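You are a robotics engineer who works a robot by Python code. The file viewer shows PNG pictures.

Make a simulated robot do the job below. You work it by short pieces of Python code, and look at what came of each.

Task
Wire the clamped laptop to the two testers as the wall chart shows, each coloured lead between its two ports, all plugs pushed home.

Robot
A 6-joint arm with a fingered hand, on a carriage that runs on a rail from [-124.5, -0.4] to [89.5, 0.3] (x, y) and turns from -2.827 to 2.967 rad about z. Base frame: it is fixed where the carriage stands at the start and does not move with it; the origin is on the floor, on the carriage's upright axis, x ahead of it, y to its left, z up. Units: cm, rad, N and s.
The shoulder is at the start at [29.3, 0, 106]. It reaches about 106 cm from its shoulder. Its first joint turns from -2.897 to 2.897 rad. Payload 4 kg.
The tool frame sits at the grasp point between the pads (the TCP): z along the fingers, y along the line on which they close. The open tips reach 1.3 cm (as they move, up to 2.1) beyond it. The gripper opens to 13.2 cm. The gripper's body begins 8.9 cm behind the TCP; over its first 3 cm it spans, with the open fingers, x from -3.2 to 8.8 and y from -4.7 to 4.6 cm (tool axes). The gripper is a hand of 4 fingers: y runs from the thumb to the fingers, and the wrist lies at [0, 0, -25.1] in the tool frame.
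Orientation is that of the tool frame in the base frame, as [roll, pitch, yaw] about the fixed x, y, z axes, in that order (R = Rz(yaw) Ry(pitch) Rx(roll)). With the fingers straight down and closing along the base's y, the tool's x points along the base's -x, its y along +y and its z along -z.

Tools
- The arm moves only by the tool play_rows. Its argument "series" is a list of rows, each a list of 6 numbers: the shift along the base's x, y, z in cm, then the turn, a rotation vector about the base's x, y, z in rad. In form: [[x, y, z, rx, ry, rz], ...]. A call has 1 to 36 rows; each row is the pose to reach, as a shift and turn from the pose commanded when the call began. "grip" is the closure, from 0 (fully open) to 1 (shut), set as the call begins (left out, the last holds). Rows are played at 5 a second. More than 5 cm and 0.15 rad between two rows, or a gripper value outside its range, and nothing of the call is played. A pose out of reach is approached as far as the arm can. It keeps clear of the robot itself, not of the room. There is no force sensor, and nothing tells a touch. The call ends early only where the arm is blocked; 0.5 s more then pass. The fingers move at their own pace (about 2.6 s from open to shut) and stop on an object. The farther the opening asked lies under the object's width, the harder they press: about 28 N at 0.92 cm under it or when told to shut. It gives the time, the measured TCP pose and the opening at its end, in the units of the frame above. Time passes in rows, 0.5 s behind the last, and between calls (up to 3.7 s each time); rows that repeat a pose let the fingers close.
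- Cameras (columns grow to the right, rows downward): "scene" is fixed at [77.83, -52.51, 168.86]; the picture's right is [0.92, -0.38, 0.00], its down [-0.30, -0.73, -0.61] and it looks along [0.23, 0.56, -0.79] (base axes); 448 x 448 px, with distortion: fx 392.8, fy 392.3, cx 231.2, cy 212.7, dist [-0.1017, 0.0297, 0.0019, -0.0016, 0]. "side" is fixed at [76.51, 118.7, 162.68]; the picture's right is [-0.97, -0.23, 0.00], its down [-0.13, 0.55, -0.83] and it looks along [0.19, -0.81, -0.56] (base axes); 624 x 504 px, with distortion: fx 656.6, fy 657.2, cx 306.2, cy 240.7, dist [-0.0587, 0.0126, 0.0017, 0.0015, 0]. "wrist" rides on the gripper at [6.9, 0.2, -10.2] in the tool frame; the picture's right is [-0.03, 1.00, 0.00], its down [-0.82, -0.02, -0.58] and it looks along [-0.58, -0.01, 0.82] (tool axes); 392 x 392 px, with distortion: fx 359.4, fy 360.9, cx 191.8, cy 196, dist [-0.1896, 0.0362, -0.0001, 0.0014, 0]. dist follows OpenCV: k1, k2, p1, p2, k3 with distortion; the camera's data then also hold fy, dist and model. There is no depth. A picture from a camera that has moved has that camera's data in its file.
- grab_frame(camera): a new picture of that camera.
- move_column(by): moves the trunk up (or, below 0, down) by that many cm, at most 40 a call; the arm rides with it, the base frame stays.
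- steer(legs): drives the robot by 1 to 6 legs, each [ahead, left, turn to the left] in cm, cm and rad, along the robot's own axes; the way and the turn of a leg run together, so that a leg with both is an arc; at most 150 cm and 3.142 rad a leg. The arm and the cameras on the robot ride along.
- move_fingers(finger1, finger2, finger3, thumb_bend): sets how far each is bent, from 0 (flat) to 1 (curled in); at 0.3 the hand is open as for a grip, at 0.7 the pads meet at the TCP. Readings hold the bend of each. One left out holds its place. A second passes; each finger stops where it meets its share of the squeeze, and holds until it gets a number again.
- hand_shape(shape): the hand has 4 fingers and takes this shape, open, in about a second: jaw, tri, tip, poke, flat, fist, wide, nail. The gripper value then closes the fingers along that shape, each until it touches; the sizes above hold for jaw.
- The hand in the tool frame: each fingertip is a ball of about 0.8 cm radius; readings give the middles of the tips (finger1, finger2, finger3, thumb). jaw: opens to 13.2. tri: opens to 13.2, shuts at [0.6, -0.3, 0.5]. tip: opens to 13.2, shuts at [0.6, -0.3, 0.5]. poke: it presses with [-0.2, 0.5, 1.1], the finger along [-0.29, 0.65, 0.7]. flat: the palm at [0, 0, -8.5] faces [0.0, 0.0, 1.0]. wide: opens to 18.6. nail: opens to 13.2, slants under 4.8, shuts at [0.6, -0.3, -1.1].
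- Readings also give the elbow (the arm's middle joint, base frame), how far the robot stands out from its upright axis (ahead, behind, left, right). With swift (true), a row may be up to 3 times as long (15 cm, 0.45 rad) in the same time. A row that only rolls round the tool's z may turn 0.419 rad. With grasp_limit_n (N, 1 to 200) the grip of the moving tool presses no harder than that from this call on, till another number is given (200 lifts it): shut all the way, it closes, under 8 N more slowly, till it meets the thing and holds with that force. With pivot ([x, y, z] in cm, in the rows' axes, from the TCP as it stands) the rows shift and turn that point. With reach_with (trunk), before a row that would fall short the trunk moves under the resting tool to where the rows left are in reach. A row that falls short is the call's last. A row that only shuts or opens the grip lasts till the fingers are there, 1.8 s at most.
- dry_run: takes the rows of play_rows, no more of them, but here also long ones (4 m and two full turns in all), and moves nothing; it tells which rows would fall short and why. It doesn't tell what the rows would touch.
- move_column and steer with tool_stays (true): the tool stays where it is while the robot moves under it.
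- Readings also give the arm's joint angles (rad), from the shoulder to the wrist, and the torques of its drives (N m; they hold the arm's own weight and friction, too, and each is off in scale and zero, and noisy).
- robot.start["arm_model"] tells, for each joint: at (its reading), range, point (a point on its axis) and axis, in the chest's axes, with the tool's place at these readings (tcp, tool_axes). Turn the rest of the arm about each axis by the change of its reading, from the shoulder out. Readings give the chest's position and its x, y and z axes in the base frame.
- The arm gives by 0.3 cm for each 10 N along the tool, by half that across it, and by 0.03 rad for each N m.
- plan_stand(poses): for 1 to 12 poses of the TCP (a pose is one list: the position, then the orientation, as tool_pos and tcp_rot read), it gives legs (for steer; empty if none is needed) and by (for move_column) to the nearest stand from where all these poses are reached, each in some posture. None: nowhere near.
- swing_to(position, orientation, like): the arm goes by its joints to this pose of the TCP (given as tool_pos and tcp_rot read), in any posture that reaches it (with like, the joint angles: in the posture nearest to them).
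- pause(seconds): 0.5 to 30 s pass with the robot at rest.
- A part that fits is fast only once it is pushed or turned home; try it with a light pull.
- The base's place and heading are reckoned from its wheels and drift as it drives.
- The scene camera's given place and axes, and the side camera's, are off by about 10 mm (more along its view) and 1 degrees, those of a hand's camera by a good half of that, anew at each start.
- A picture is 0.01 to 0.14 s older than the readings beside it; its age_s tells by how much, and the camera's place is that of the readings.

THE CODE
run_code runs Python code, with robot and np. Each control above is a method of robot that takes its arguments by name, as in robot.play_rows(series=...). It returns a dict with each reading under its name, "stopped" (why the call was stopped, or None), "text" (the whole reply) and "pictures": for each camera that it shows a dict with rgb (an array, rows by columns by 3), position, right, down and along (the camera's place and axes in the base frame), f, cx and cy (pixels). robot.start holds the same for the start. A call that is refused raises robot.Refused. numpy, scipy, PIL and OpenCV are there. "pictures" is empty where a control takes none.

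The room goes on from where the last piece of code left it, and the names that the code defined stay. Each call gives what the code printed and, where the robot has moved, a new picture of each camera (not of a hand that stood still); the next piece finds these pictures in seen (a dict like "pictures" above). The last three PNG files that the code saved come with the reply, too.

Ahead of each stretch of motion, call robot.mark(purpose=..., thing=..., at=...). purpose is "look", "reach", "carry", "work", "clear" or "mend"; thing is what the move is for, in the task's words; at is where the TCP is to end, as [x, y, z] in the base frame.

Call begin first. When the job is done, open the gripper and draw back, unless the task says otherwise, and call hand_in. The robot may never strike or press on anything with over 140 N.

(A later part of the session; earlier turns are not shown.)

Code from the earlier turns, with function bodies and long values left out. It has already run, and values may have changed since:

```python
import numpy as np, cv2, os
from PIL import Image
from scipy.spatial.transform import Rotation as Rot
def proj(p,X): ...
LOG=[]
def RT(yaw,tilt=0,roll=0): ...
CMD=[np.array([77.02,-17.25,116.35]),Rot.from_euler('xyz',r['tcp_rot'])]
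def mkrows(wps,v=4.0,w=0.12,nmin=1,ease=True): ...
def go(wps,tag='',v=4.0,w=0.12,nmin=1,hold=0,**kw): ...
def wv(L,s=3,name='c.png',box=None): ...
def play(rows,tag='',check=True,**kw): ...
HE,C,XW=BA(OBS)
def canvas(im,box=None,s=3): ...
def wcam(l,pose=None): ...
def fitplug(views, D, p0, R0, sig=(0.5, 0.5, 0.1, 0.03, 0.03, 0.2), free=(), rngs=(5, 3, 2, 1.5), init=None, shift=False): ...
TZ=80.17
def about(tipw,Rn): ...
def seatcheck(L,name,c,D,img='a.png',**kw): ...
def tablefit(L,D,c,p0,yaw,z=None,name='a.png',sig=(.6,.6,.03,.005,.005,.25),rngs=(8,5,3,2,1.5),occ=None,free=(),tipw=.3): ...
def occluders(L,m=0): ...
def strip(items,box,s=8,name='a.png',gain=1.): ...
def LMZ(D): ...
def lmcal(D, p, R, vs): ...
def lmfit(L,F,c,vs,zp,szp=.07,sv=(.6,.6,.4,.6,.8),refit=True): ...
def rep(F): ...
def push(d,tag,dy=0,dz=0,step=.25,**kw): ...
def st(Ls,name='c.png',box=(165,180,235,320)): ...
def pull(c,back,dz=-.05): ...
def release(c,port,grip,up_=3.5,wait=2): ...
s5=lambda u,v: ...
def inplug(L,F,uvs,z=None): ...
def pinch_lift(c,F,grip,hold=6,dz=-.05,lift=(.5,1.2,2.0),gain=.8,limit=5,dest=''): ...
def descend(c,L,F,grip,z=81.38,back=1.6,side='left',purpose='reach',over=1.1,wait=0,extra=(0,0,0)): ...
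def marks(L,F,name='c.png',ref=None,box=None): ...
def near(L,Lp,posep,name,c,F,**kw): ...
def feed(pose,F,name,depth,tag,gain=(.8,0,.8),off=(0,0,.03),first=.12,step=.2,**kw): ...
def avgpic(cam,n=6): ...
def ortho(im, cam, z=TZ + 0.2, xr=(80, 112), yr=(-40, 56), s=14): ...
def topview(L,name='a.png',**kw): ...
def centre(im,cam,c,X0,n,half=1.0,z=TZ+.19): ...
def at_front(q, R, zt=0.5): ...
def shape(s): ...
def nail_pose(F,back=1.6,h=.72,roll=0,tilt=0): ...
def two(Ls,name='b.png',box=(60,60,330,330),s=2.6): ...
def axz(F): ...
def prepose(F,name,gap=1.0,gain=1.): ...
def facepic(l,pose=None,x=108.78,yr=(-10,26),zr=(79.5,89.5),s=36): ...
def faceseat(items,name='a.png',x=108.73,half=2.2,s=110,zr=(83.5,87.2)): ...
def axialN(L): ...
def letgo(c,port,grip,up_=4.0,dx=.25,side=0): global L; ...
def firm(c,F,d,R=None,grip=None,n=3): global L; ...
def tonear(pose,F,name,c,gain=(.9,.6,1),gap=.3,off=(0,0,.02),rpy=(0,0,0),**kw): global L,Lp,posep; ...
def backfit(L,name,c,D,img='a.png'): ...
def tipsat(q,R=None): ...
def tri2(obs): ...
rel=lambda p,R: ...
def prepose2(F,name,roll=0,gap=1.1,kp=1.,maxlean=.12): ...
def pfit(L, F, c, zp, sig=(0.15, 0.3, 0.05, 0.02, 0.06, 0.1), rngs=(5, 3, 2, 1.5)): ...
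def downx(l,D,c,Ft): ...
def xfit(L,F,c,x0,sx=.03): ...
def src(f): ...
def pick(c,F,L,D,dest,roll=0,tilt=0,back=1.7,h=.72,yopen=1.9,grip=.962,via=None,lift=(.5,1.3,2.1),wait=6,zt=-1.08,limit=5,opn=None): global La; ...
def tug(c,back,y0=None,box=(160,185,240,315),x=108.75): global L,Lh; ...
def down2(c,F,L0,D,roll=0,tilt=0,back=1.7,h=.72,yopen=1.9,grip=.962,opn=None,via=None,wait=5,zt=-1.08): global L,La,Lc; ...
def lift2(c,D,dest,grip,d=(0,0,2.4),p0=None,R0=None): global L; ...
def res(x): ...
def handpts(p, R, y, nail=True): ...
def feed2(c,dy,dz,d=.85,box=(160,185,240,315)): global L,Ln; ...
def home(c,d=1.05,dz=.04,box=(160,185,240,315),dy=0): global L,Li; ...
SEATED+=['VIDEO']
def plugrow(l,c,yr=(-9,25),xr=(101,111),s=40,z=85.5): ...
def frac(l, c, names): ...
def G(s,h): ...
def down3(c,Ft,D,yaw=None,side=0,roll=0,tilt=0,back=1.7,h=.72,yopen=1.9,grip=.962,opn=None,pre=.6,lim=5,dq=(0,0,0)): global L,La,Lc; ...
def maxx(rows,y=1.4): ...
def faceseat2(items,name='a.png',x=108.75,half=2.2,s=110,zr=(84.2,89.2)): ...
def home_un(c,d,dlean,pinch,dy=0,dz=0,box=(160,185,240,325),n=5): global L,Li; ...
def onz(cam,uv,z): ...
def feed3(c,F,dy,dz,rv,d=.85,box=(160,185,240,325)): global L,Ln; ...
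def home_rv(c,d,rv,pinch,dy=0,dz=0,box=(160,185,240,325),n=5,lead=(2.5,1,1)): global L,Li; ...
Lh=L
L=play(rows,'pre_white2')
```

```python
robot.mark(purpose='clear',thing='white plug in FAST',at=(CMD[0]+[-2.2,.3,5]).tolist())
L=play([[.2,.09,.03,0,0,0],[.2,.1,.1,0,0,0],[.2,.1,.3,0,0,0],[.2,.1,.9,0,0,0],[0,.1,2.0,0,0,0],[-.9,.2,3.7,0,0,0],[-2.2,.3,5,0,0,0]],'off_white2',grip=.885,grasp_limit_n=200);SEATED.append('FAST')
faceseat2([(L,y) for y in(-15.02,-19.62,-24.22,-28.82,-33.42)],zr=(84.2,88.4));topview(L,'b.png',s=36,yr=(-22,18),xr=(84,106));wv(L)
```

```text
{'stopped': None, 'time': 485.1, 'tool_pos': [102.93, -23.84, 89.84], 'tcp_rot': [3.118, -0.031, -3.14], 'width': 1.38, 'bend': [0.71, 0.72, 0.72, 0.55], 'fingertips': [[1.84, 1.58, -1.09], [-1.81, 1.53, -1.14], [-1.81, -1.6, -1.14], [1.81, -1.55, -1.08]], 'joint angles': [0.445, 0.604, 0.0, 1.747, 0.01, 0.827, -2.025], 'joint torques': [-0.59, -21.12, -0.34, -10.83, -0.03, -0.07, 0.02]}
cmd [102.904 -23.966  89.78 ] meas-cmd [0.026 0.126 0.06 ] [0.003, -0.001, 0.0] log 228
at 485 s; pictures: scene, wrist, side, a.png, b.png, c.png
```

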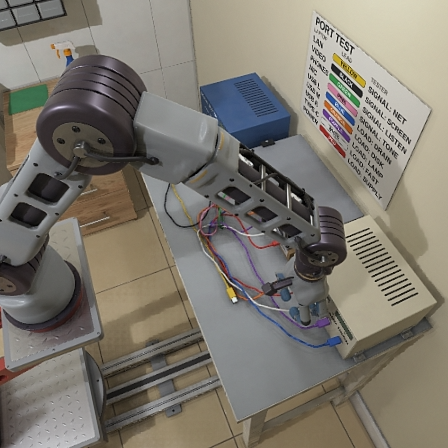

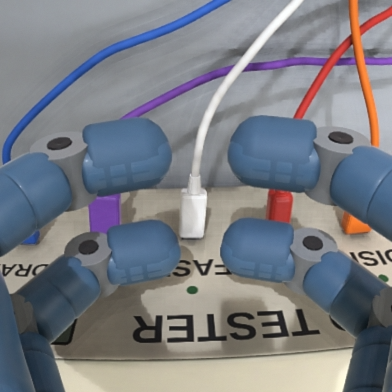

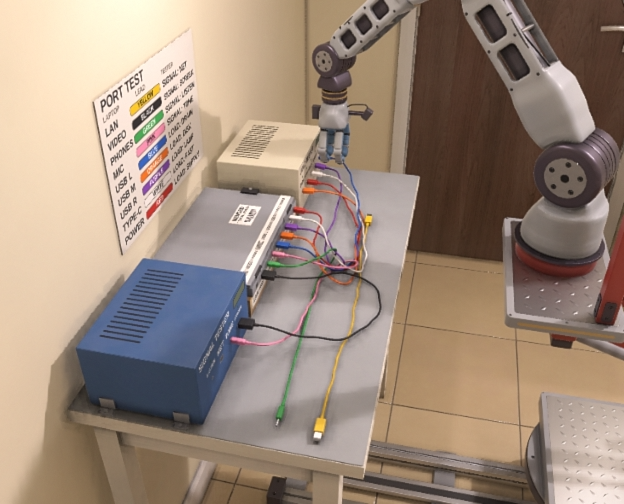

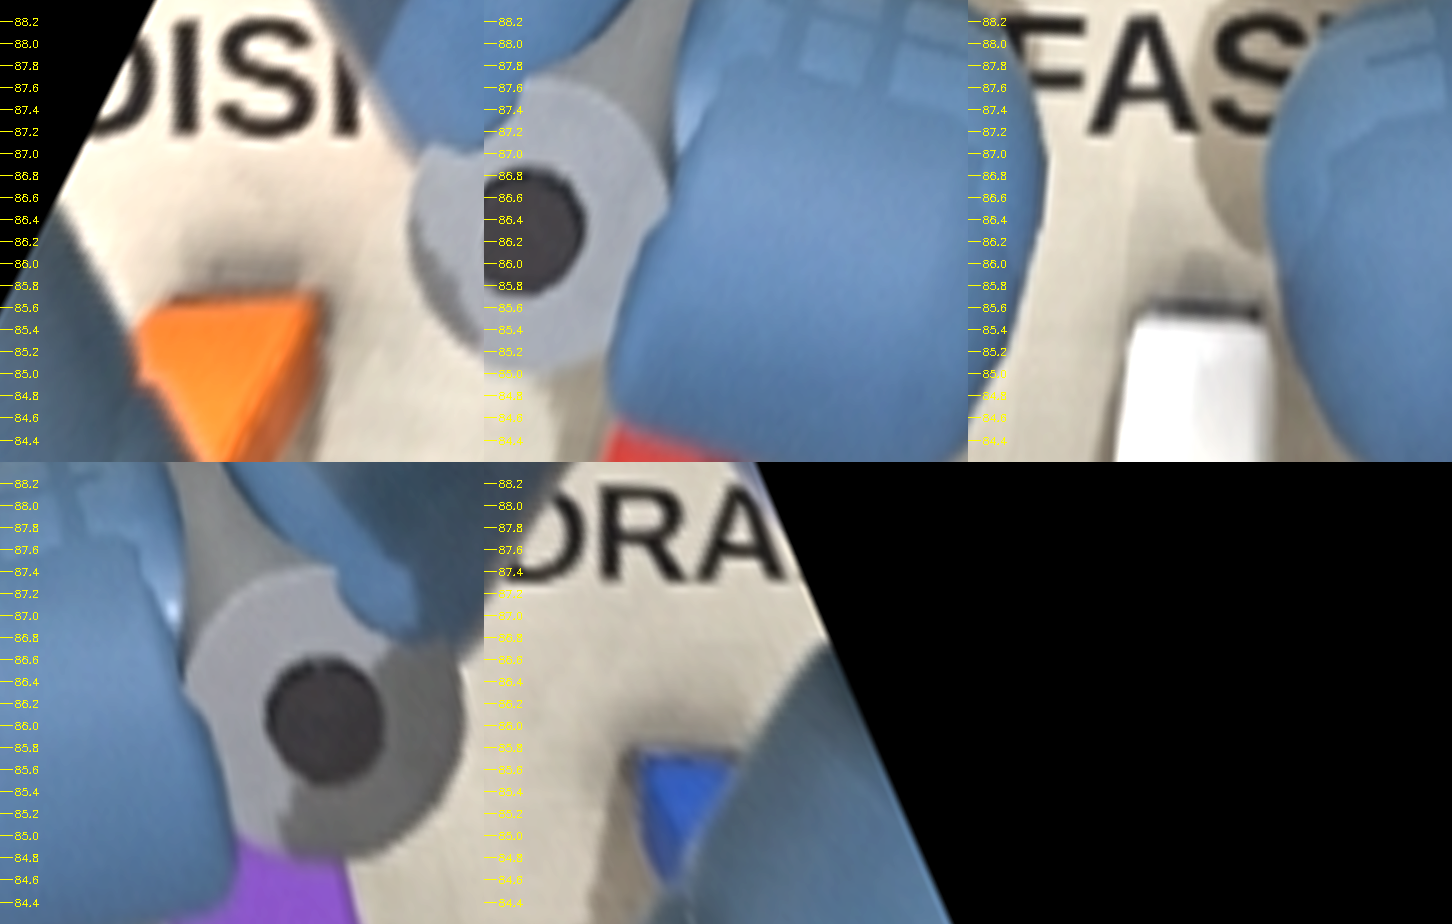

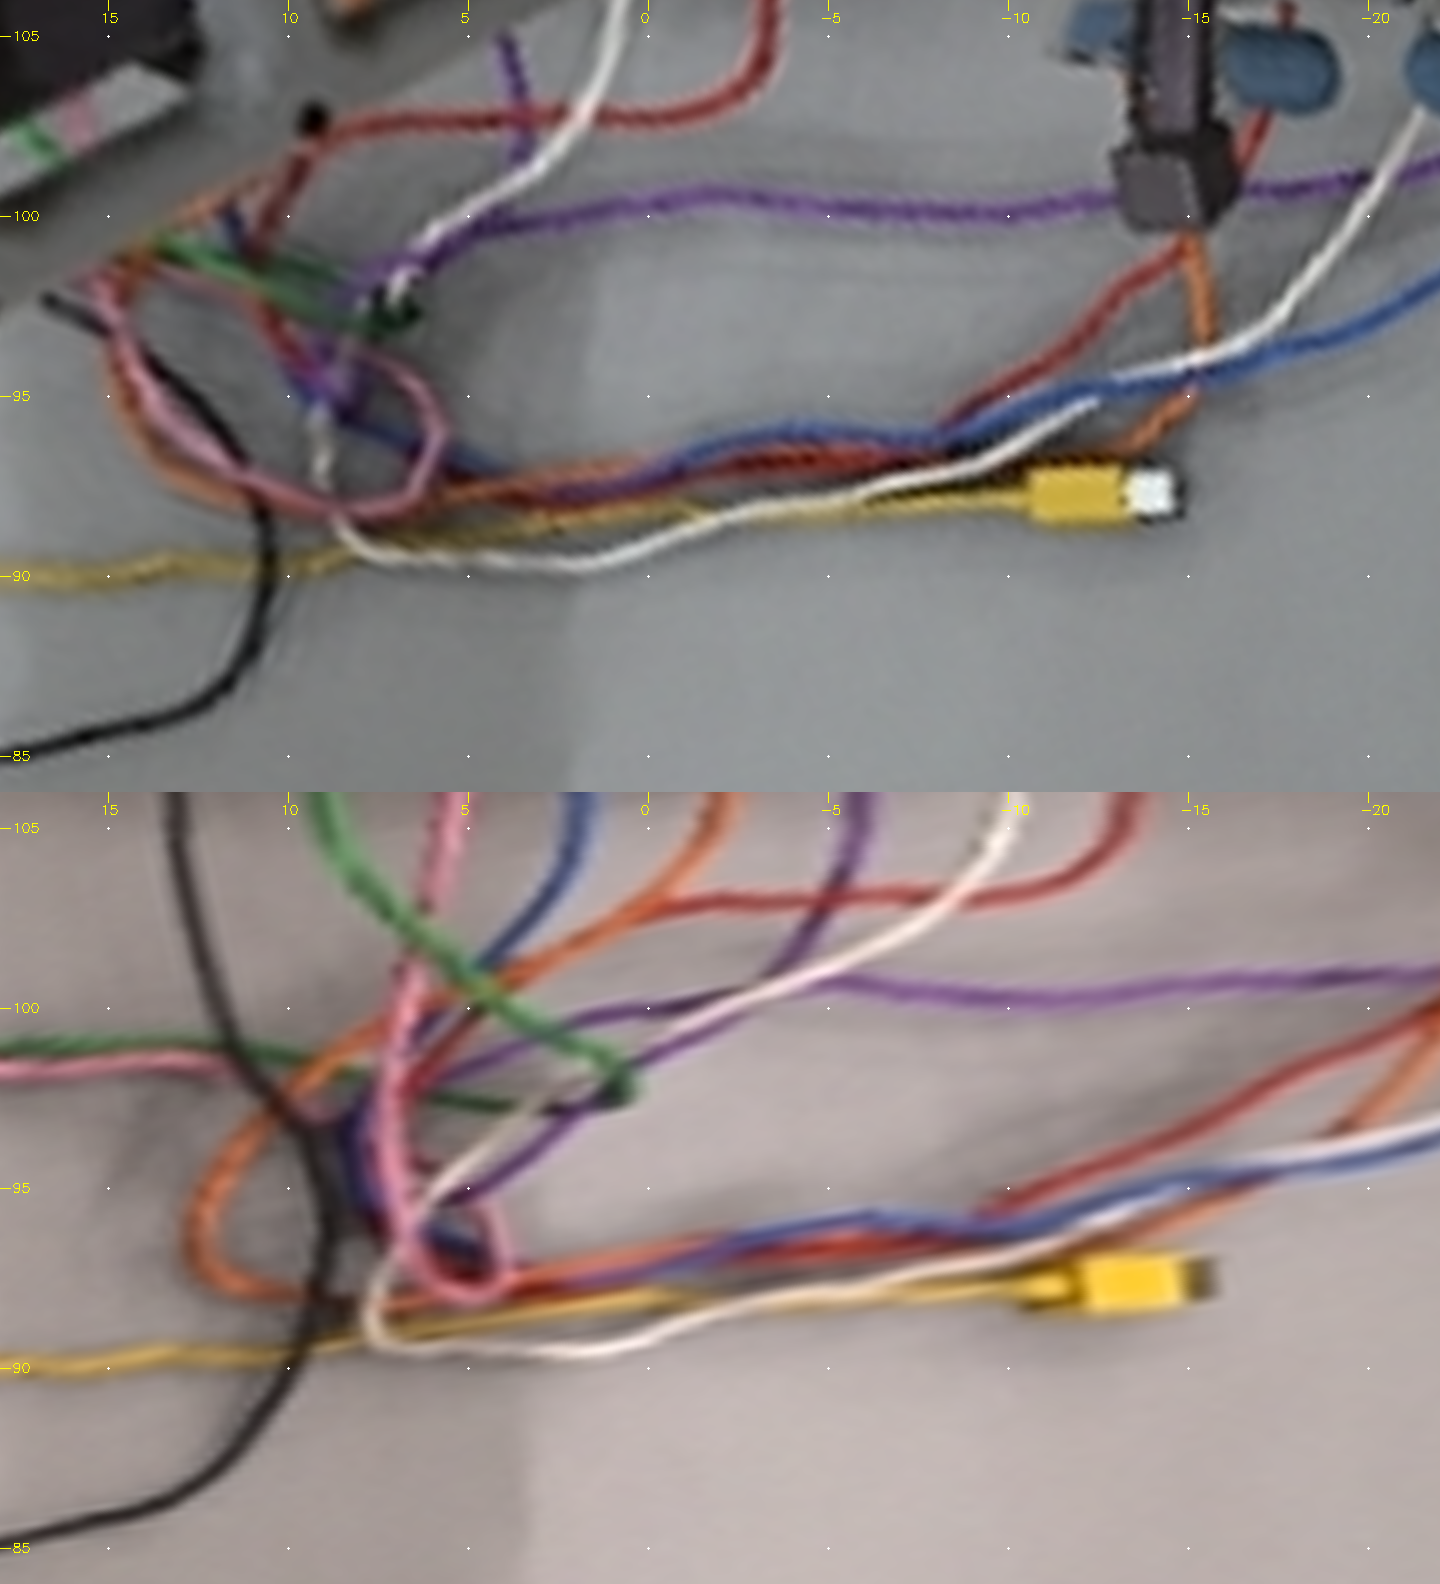

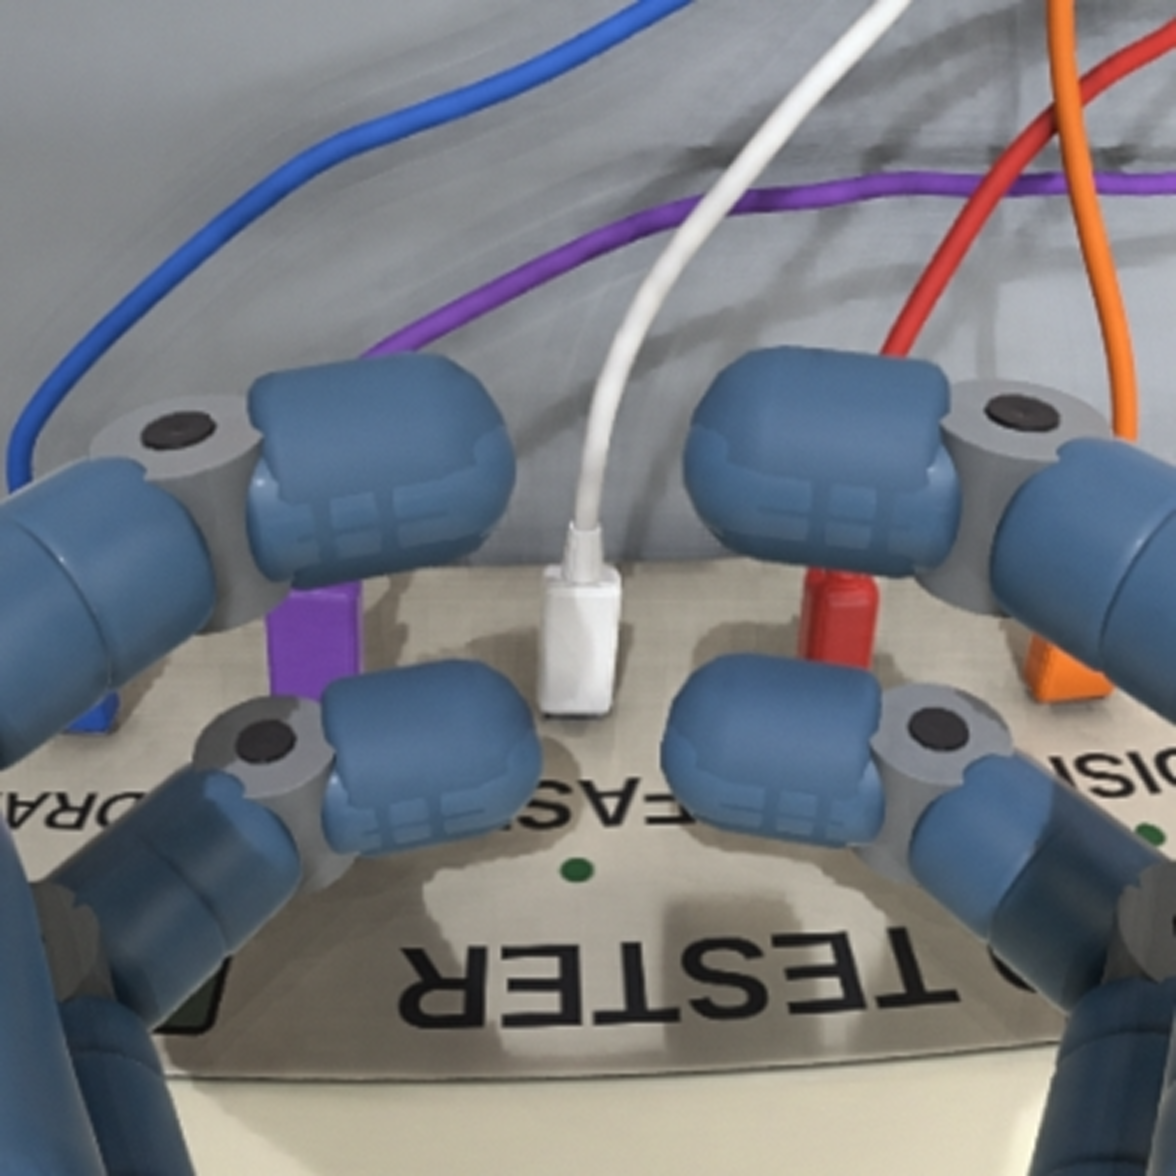

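```python
yaw=-1.55;R=RT(yaw,-.22,.15);g=at_front([92.3,-12.2,TZ+4.6],R,-1.08)
wps=[([99.5,-20.5,90.0],RT(-.4,0,.03)),([93.8,-13.5,88.2],RT(-1.2,-.15,.12)),(g,R)]
rows=mkrows(wps,v=3,w=.14);print(maxx(rows,1.8),g)
robot.mark(purpose='reach',thing='yellow lead, plug by the load leads',at=(g+[0,0,-3]).tolist())
L=play(rows,'hover_yellowR',grip=.83)
faceseat2([(88,-2.45),(228,-24.22),(87,-2.45)],name='b.png',zr=(84.2,88.4));wv(L)
```

```text
[104.5 104.  103.3 102.6 101.9 101.2 100.4  99.6  98.9  99.4  98.7  97.9  97.3  97. ] [ 92.357 -10.206  84.116]
{'stopped': None, 'time': 488.4, 'tool_pos': [92.19, -10.21, 84.03], 'tcp_rot': [2.988, -0.213, 1.629], 'width': 2.21, 'bend': [0.69, 0.69, 0.69, 0.53], 'fingertips': [[1.74, 1.85, -1.07], [-1.83, 1.89, -1.11], [-1.84, -1.89, -1.06], [1.79, -1.95, -1.1]], 'joint angles': [0.407, 0.464, 0.0, 2.311, 0.696, 0.408, -1.096], 'joint torques': [-0.22, -15.54, -0.36, -6.54, 0.13, 0.02, -0.07]}
cmd [ 92.357 -10.206  84.116] meas-cmd [-0.167 -0.004 -0.086] [-0.004, -0.0, 0.004] log 229
at 488 s; pictures: scene, wrist, side, b.png, c.png
```

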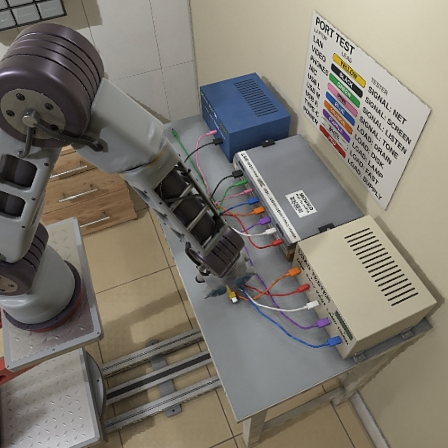

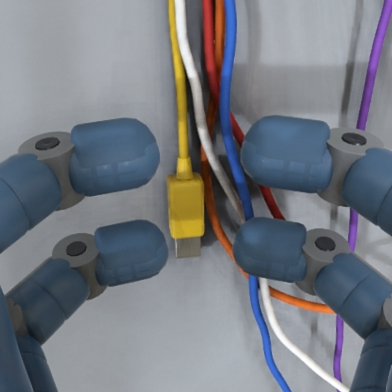

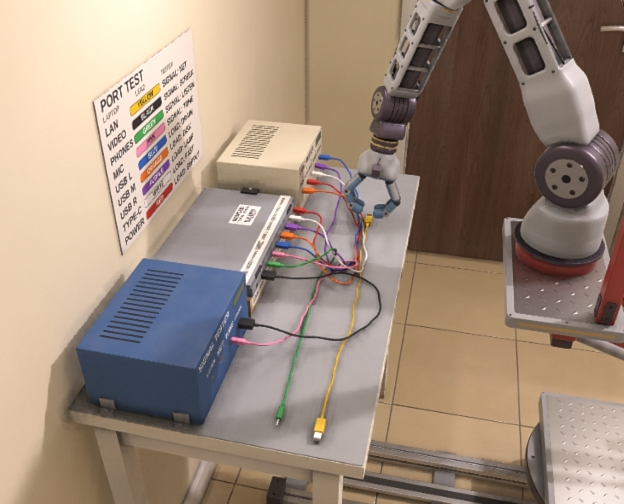

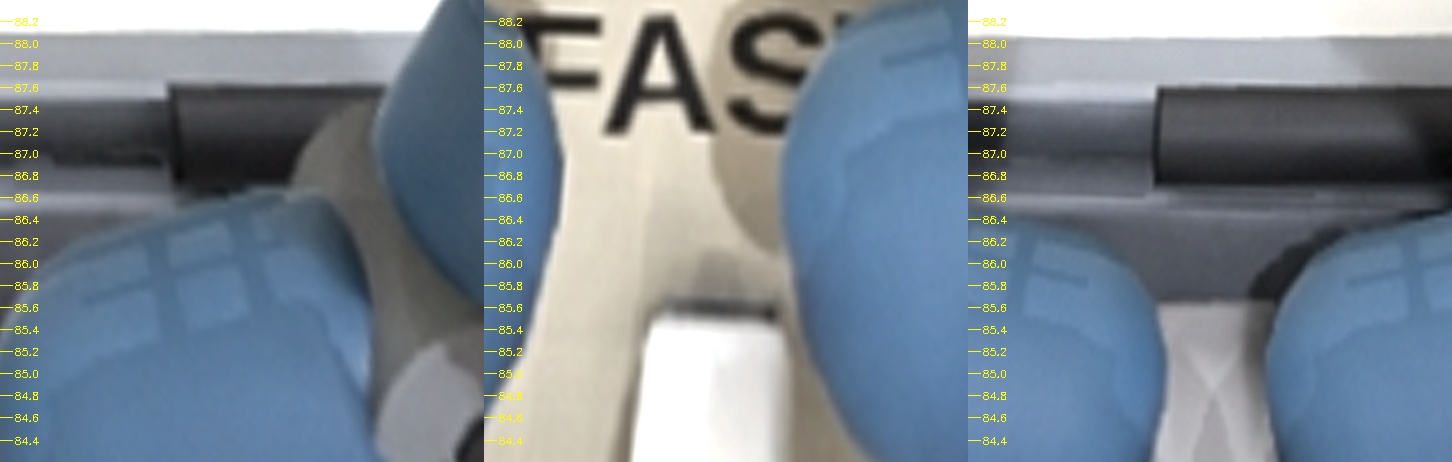

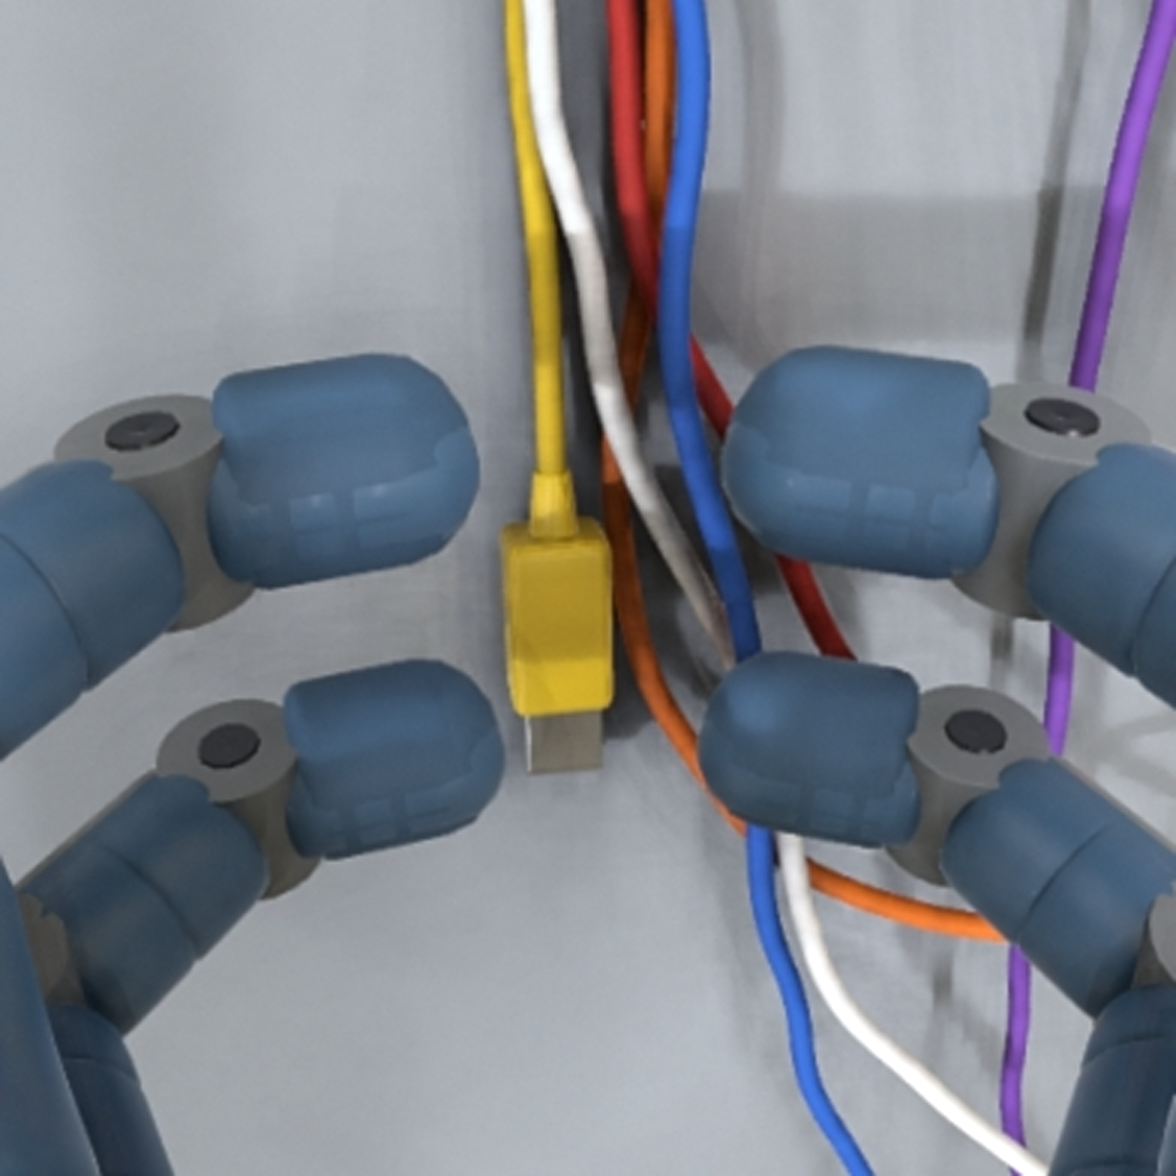

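```python
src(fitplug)
LAN={'L':2.67,'W':1.5,'H':1.3,'r':.25,'l':1.1,'w':1.17,'h':.8,'c':.2,'lm':np.array([-3.62,-2.68,-.05,1.1,-2.55])}
cam=wcam(L);print(onz(cam,[563/3,713/3],TZ+1.2))
Ft=tablefit(L,LAN,'yellow',onz(cam,[563/3,713/3],TZ+1.2)[:2],-1.55,free=('L','W','H','l','w','r'))
```

```text
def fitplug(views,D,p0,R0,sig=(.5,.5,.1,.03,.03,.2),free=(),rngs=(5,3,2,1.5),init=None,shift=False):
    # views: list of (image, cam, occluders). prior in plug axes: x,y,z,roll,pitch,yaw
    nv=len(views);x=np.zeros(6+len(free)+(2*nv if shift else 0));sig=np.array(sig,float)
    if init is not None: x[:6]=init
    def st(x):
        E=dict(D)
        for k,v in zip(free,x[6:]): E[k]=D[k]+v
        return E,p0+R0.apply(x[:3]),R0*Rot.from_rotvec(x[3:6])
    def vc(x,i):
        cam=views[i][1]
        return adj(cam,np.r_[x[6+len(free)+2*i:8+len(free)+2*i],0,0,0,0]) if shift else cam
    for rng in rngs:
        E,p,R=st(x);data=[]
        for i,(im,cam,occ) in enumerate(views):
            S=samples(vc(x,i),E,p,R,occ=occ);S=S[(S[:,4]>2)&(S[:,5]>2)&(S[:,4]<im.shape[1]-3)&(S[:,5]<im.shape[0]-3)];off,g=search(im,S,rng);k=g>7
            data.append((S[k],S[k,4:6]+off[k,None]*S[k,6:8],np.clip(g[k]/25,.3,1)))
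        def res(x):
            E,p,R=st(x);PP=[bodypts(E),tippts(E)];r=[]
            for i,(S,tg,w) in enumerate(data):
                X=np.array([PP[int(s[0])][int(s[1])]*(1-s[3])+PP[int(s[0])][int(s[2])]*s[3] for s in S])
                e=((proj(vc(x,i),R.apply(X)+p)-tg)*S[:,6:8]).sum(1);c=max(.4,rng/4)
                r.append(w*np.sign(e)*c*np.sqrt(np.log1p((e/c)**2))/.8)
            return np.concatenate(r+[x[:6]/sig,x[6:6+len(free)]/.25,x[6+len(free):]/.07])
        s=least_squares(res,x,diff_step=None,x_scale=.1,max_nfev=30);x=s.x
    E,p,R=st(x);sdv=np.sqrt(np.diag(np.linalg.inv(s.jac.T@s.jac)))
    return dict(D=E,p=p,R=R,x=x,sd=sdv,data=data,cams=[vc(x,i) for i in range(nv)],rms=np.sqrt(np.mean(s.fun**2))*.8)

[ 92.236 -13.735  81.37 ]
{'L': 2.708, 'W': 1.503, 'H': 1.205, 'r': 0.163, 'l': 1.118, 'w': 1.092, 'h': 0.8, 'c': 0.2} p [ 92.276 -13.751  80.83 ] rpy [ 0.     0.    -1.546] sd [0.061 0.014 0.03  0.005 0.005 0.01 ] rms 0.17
at 488 s; pictures: a.png
```

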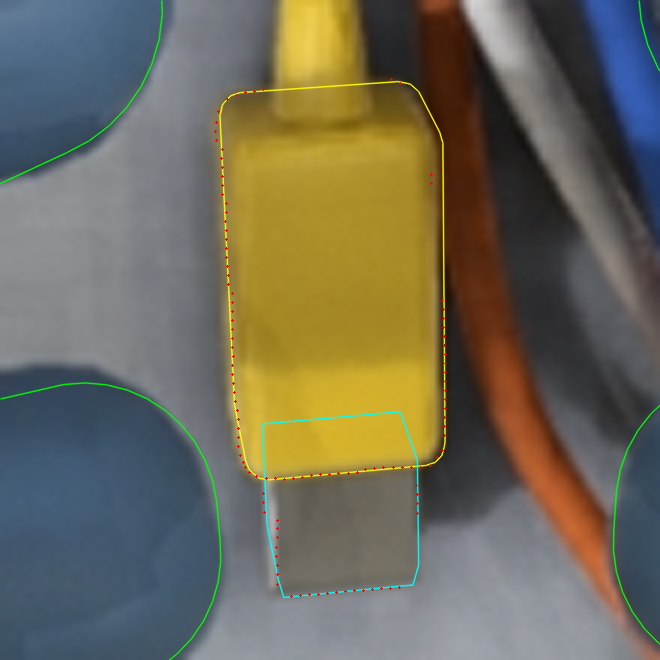

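```python
pts={'white':[(560,180),(597,330),(615,420),(655,510),(700,590),(722,640)],'blue':[(685,170),(675,330),(700,470),(728,570),(745,630),(760,860)],'orange':[(630,350),(616,470),(630,610),(655,690),(690,755),(735,820)]}
COL={'white':(235,225,220),'blue':(70,95,170),'orange':(215,110,60)}
T=[]
for nm in('scene','side'):
    im=LOG[228]['p'][nm]['rgb'];cc=C[nm];c0=proj(cc,np.array([[94,-12,81.5]]))[0];h=22 if nm=='scene' else 22
    box=(int(c0[0])-h,int(c0[1])-h,int(c0[0])+h,int(c0[1])+h);t,Tf=canvas(im,box,16)
    for k,v in pts.items():
        for uv in v[1:]:
            Q=np.array([onz(cam,np.array(uv)/3,TZ+hh) for hh in(.3,1,2,3)]);q=Tf(proj(cc,Q)).astype(int)
            col={'white':(255,255,255),'blue':(0,255,255),'orange':(255,255,0)}[k]
            cv2.polylines(t,[q.astype(np.int32)],False,col,1)
            for j,a in enumerate(q): cv2.circle(t,tuple(int(b) for b in a),1+j,col,1)
    T.append(t)
Image.fromarray(np.hstack(T)).save('a.png')
for k,v in pts.items():
    print(k,[np.round(onz(cam,np.array(uv)/3,TZ+1.3)[:2],1).tolist() for uv in v])
print(cam['position'])
```

```text
white [[92.2, -6.2], [92.7, -8.1], [92.9, -9.3], [93.5, -10.6], [94.2, -11.8], [94.6, -12.6]]
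blue [[93.8, -6.1], [93.7, -8.1], [94.1, -10.0], [94.6, -11.5], [94.9, -12.5], [95.5, -16.7]]
orange [[93.1, -8.4], [93.0, -10.0], [93.2, -12.1], [93.6, -13.4], [94.2, -14.6], [95.0, -15.9]]
[90.324 -5.857 95.285]
at 488 s; pictures: a.png
```

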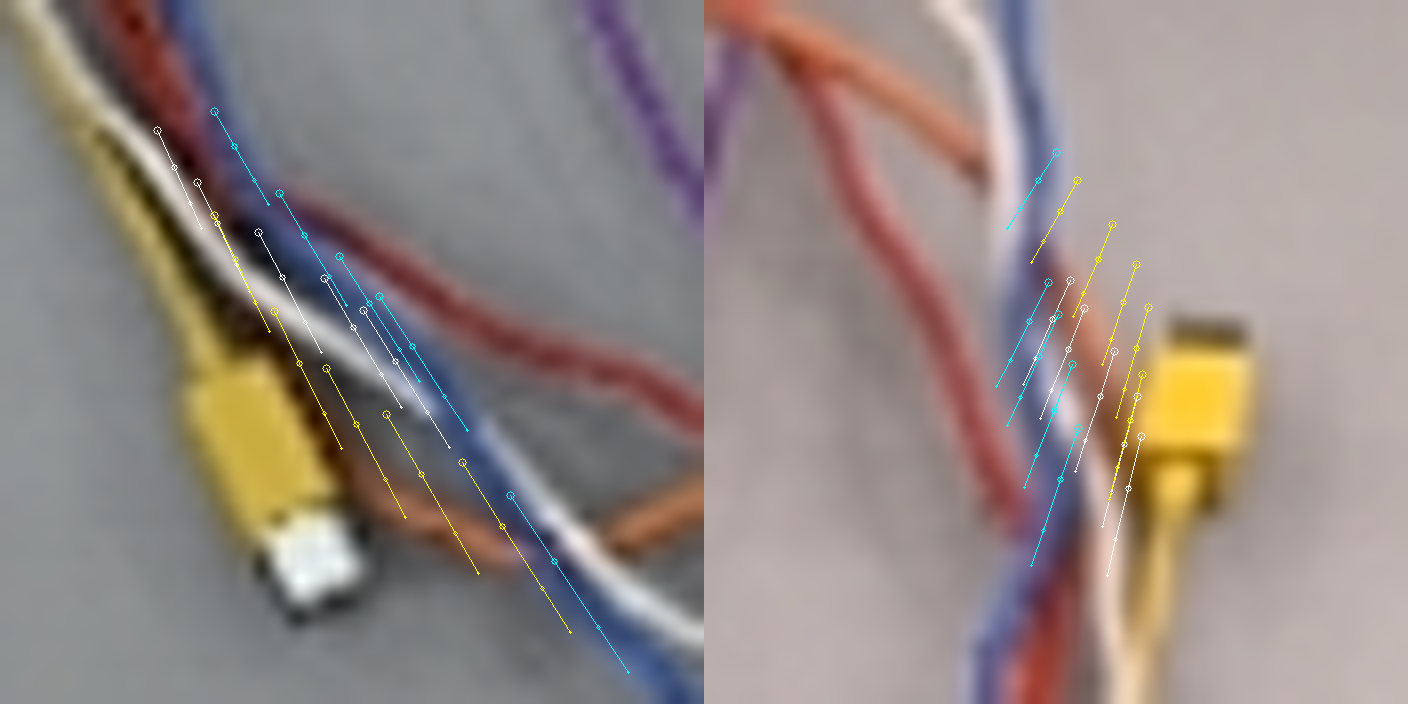

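```python
LAN=dict(LAN,L=2.67,W=1.52,H=1.25,r=.2,l=1.12,w=1.15,h=.8)
Ft['D']=LAN;Ft['p'][2]=TZ+.635
F=down3('yellow',Ft,LAN,side=.05,roll=.26,tilt=-.22,back=1.05,h=.8,yopen=1.7,grip=.945,opn=.86,pre=1.0)
```

```text
{'stopped': None, 'time': 489.8, 'tool_pos': [92.48, -10.72, 80.88], 'tcp_rot': [2.875, -0.208, 1.652], 'width': 1.81, 'bend': [0.7, 0.7, 0.7, 0.54], 'fingertips': [[1.82, 1.7, -1.06], [-1.79, 1.67, -1.09], [-1.78, -1.77, -1.13], [1.82, -1.77, -1.09]], 'joint angles': [0.447, 0.543, 0.0, 2.368, 1.281, 0.325, -1.744], 'joint torques': [-0.27, -16.75, -0.31, -4.71, 0.18, 0.15, 0.0]}
cmd [ 92.48  -10.713  80.743] meas-cmd [ 0.    -0.007  0.137] [-0.004, -0.001, -0.001] log 230
{'stopped': None, 'time': 491.5, 'tool_pos': [92.52, -10.59, 80.72], 'tcp_rot': [2.875, -0.206, 1.652], 'width': 0.79, 'bend': [0.73, 0.72, 0.72, 0.58], 'fingertips': [[1.89, 1.08, -1.14], [-1.73, 1.38, -1.01], [-1.85, -1.38, -0.96], [1.84, -1.16, -1.11]], 'joint angles': [0.447, 0.545, 0.0, 2.37, 1.29, 0.323, -1.752], 'joint torques': [-0.45, -15.26, 0.01, -3.9, 0.1, 0.04, 0.01]}
cmd [ 92.48  -10.713  80.627] meas-cmd [0.04  0.123 0.093] [-0.006, -0.001, -0.001] log 231
Traceback (most recent call last):
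  File "code21", line 9, in handfit
    F=fitplug(vs,D,np.array(p0,float),R0 or RT(0).inv(),sig=sig,rngs=rngs,init=init)
  File "code13", line 71, in fitplug
    S=samples(vc(x,i),E,p,R,occ=occ);S=S[(S[:,4]>2)&(S[:,5]>2)&(S[:,4]<im.shape[1]-3)&(S[:,5]<im.shape[0]-3)];off,g=search(im,S,rng);k=g>7
                                                                                                                    ~~~~~~^^^^^^^^^^
  File "code14", line 17, in search
    Vb=prof(feat(im,MODE['c']));Gb=np.clip(Vb[:,:-4]-Vb[:,4:],0,None)
            ~~~~^^^^^^^^^^^^^^
  File "code14", line 8, in feat
    d=np.array(COL[c],float);d-=d.mean();d/=np.linalg.norm(d)
               ~~~^^^
KeyError: 'yellow'
at 492 s; pictures: scene, wrist, side, b.png
```

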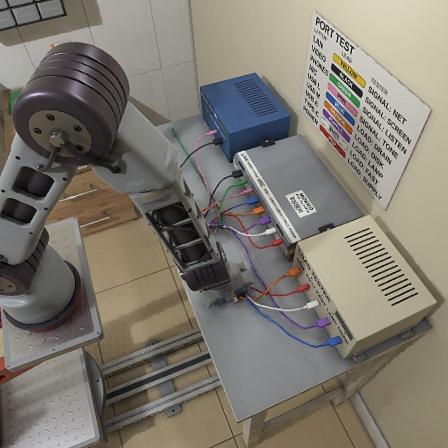

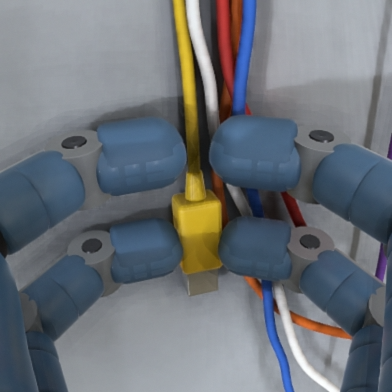

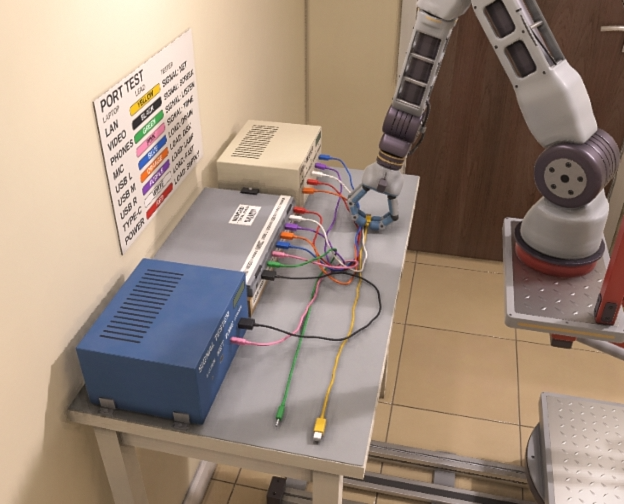

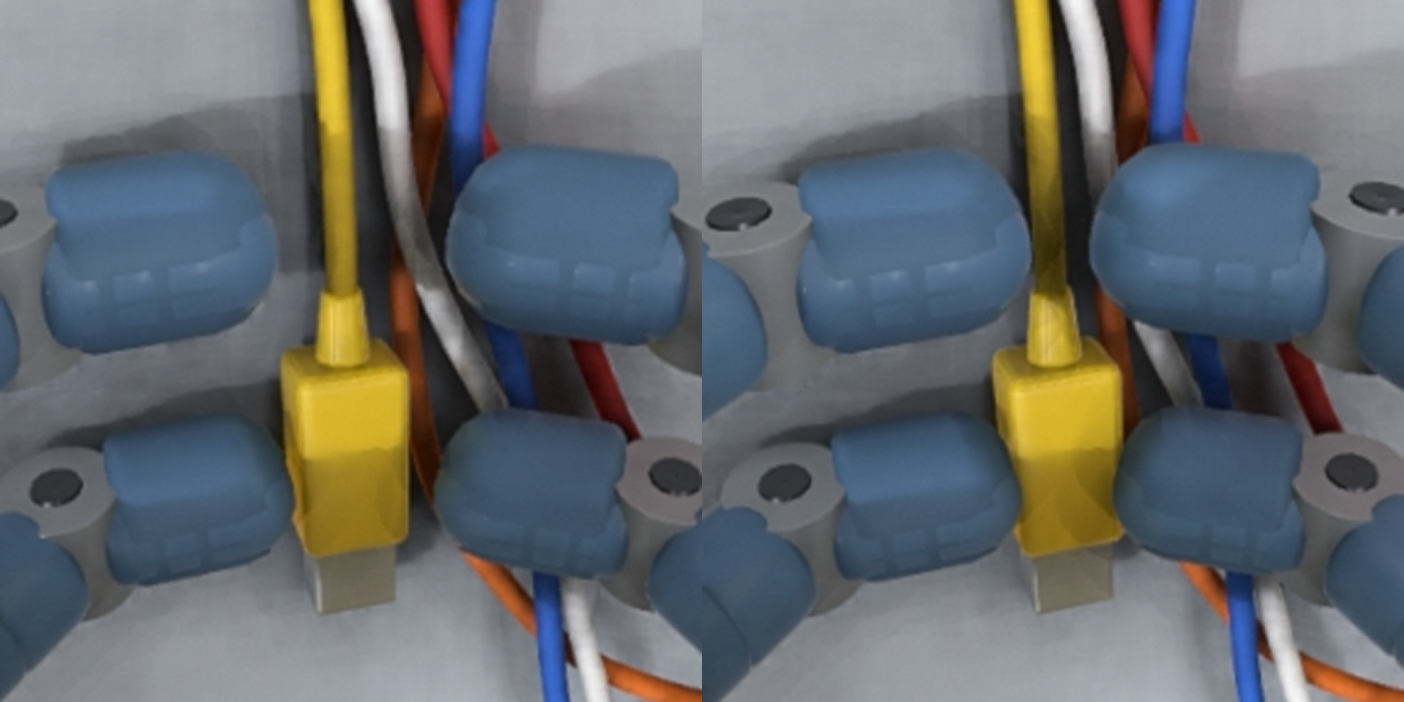

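```python
COL=dict(purple=(130,75,185),red=(190,55,52),green=(60,140,75),pink=(215,115,160),orange=(250,125,40),blue=(45,95,200),yellow=(220,185,30))
q0=CMD[0]+CMD[1].apply([-1.8,0,-1.08]);R0_=CMD[1]
def fp(dq,dyaw): R=Rot.from_euler('z',dyaw)*R0_;return at_front(q0+dq,R,-1.08),R
wps=[fp([-.5,0,.3],0),fp([-3,.3,.45],-.17),fp([-5.3,.8,.25],-.33),fp([-5.5,.85,.03],-.35)]
robot.mark(purpose='carry',thing='yellow plug out from between the cords',at=wps[-1][0].tolist())
L=go(wps,'slide_yellowR',v=1.2,w=.1);wv(L)
```

```text
{'stopped': None, 'time': 493.4, 'tool_pos': [87.91, -9.94, 80.83], 'tcp_rot': [2.875, -0.204, 1.313], 'width': 0.85, 'bend': [0.73, 0.72, 0.73, 0.58], 'fingertips': [[1.89, 1.08, -1.14], [-1.81, 1.5, -1.13], [-1.78, -1.21, -1.16], [1.84, -1.16, -1.11]], 'joint angles': [0.442, 0.483, 0.0, 2.559, 2.065, 0.278, -2.206], 'joint torques': [0.72, -11.89, -0.29, 0.17, 0.09, -1.0, 0.18]}
cmd [ 87.657 -10.026  80.657] meas-cmd [0.253 0.086 0.173] [-0.008, 0.002, 0.01] log 232
at 493 s; pictures: scene, wrist, side, c.png
```

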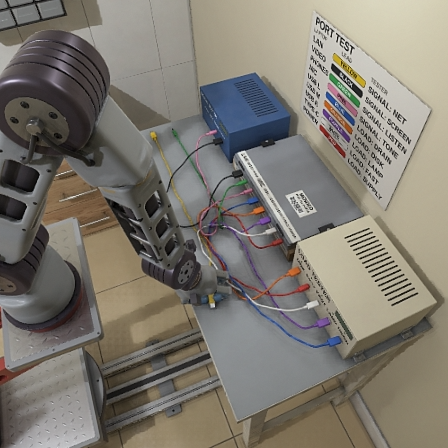

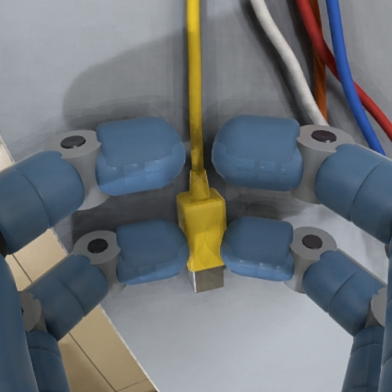

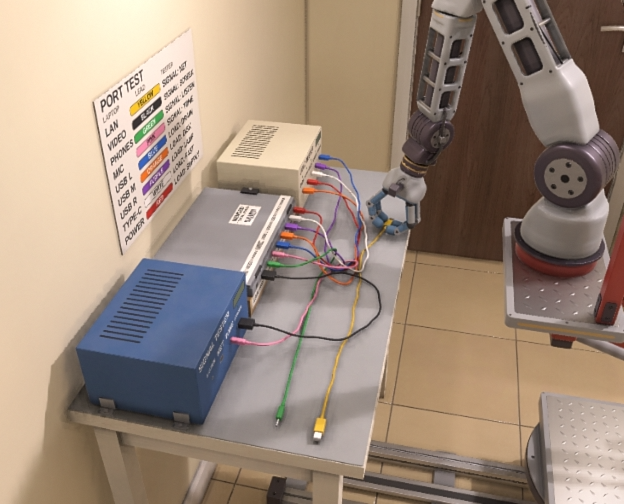

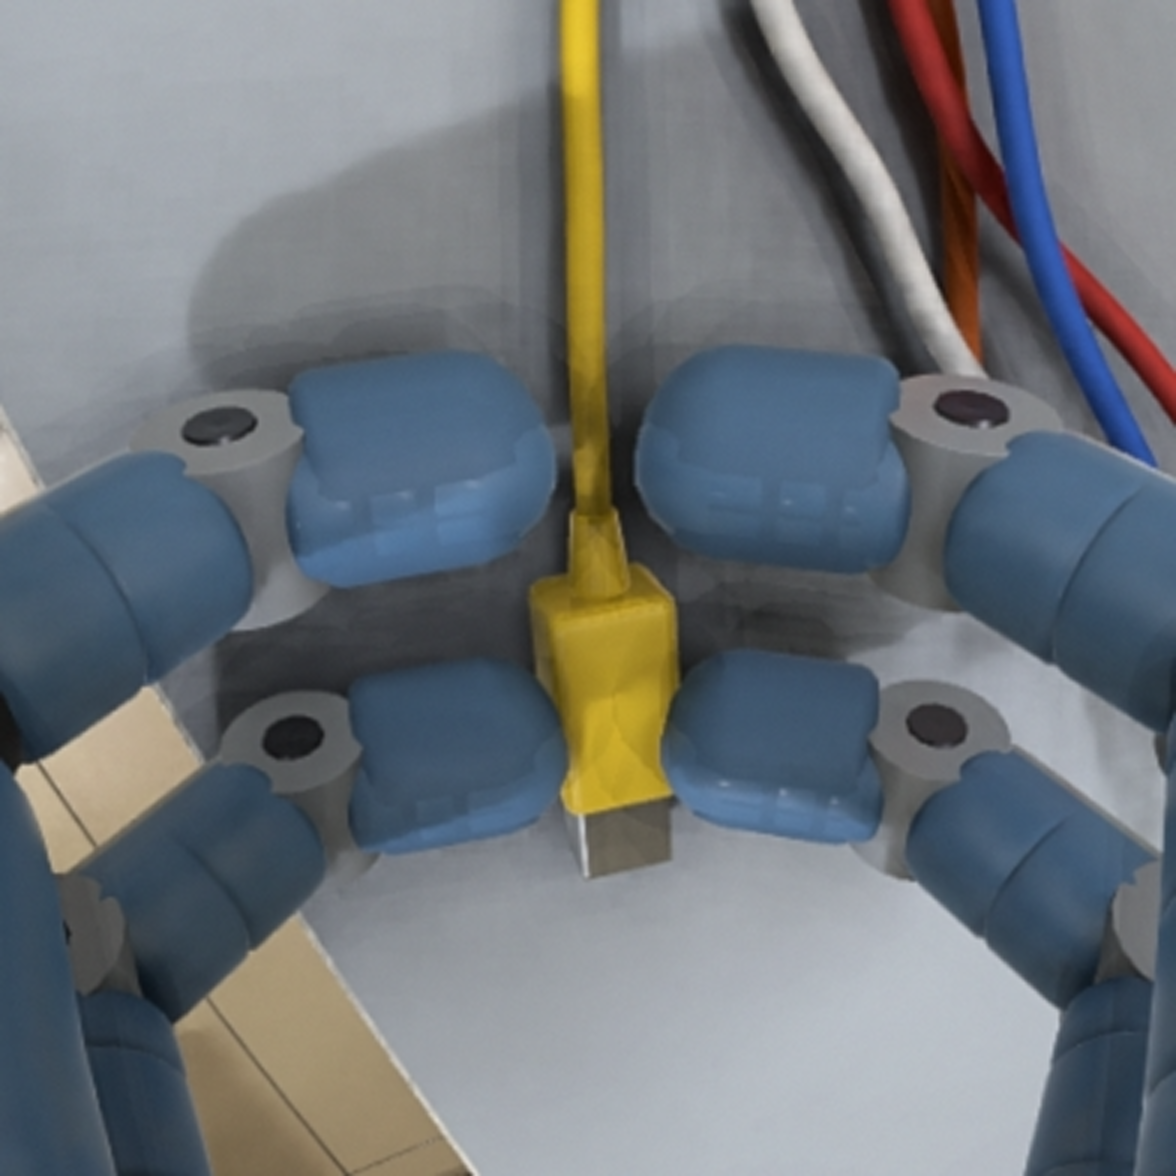

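```python
Ft=tablefit(L,LAN,'yellow',[86.6,-12.8],-1.86,sig=(.6,.6,.05,.1,.03,.25));yaw=Ft['yaw'];d=np.array([np.cos(yaw),np.sin(yaw),0])
q1=Ft['p']-1.7*d;q1[2]=TZ+2.9;R=RT(yaw,0,-.23);qn=CMD[0]+CMD[1].apply([-1.8,0,-1.08])+[.15,0,0]
Rm=RT(yaw,-.17,.17)
wps=[(CMD[0]+[.15,0,.25],CMD[1]),(at_front(qn+[0,.1,1.0],Rm,-1.08),Rm),(at_front(q1,R,-1.08),R)]
rows=mkrows(wps,v=.6,w=.065,ease=False);rows=np.vstack([rows[:1]*.3,rows]);print(len(rows))
robot.mark(purpose='reach',thing='yellow plug, grip for LAN',at=(wps[-1][0]+[0,0,-1.7]).tolist())
L=play(rows,'hover_yellowR2',grip=.825,grasp_limit_n=200)
Ft=tablefit(L,LAN,'yellow',Ft['p'][:2],yaw,free=('L','W','H','l','w','r'));wv(L)
```

```text
{'L': 2.67, 'W': 1.52, 'H': 1.25, 'r': 0.2, 'l': 1.12, 'w': 1.15, 'h': 0.8, 'c': 0.2} p [ 86.992 -12.947  80.825] rpy [ 0.007  0.001 -1.886] sd [0.028 0.036 0.037 0.028 0.021 0.017] rms 0.23
10
{'stopped': None, 'time': 496.0, 'tool_pos': [87.79, -9.46, 81.83], 'tcp_rot': [-2.915, 0.004, 1.26], 'width': 2.3, 'bend': [0.69, 0.69, 0.69, 0.53], 'fingertips': [[1.79, 1.94, -1.05], [-1.79, 1.83, -1.1], [-1.79, -1.97, -1.06], [1.77, -2.0, -1.03]], 'joint angles': [0.267, 0.545, 0.0, 2.232, 0.012, 0.593, 0.033], 'joint torques': [0.14, -17.0, -0.14, -6.28, 0.03, 0.14, -0.03]}
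cmd [87.844 -9.544 82.018] meas-cmd [-0.054  0.084 -0.188] [-0.005, -0.002, 0.005] log 233
{'L': 2.711, 'W': 1.554, 'H': 1.372, 'r': 0.289, 'l': 1.111, 'w': 1.017, 'h': 0.8, 'c': 0.2} p [ 86.479 -12.839  80.806] rpy [-0.    -0.    -1.936] sd [0.053 0.019 0.03  0.005 0.005 0.01 ] rms 0.16
at 496 s; pictures: scene, wrist, side, a.png, c.png
```

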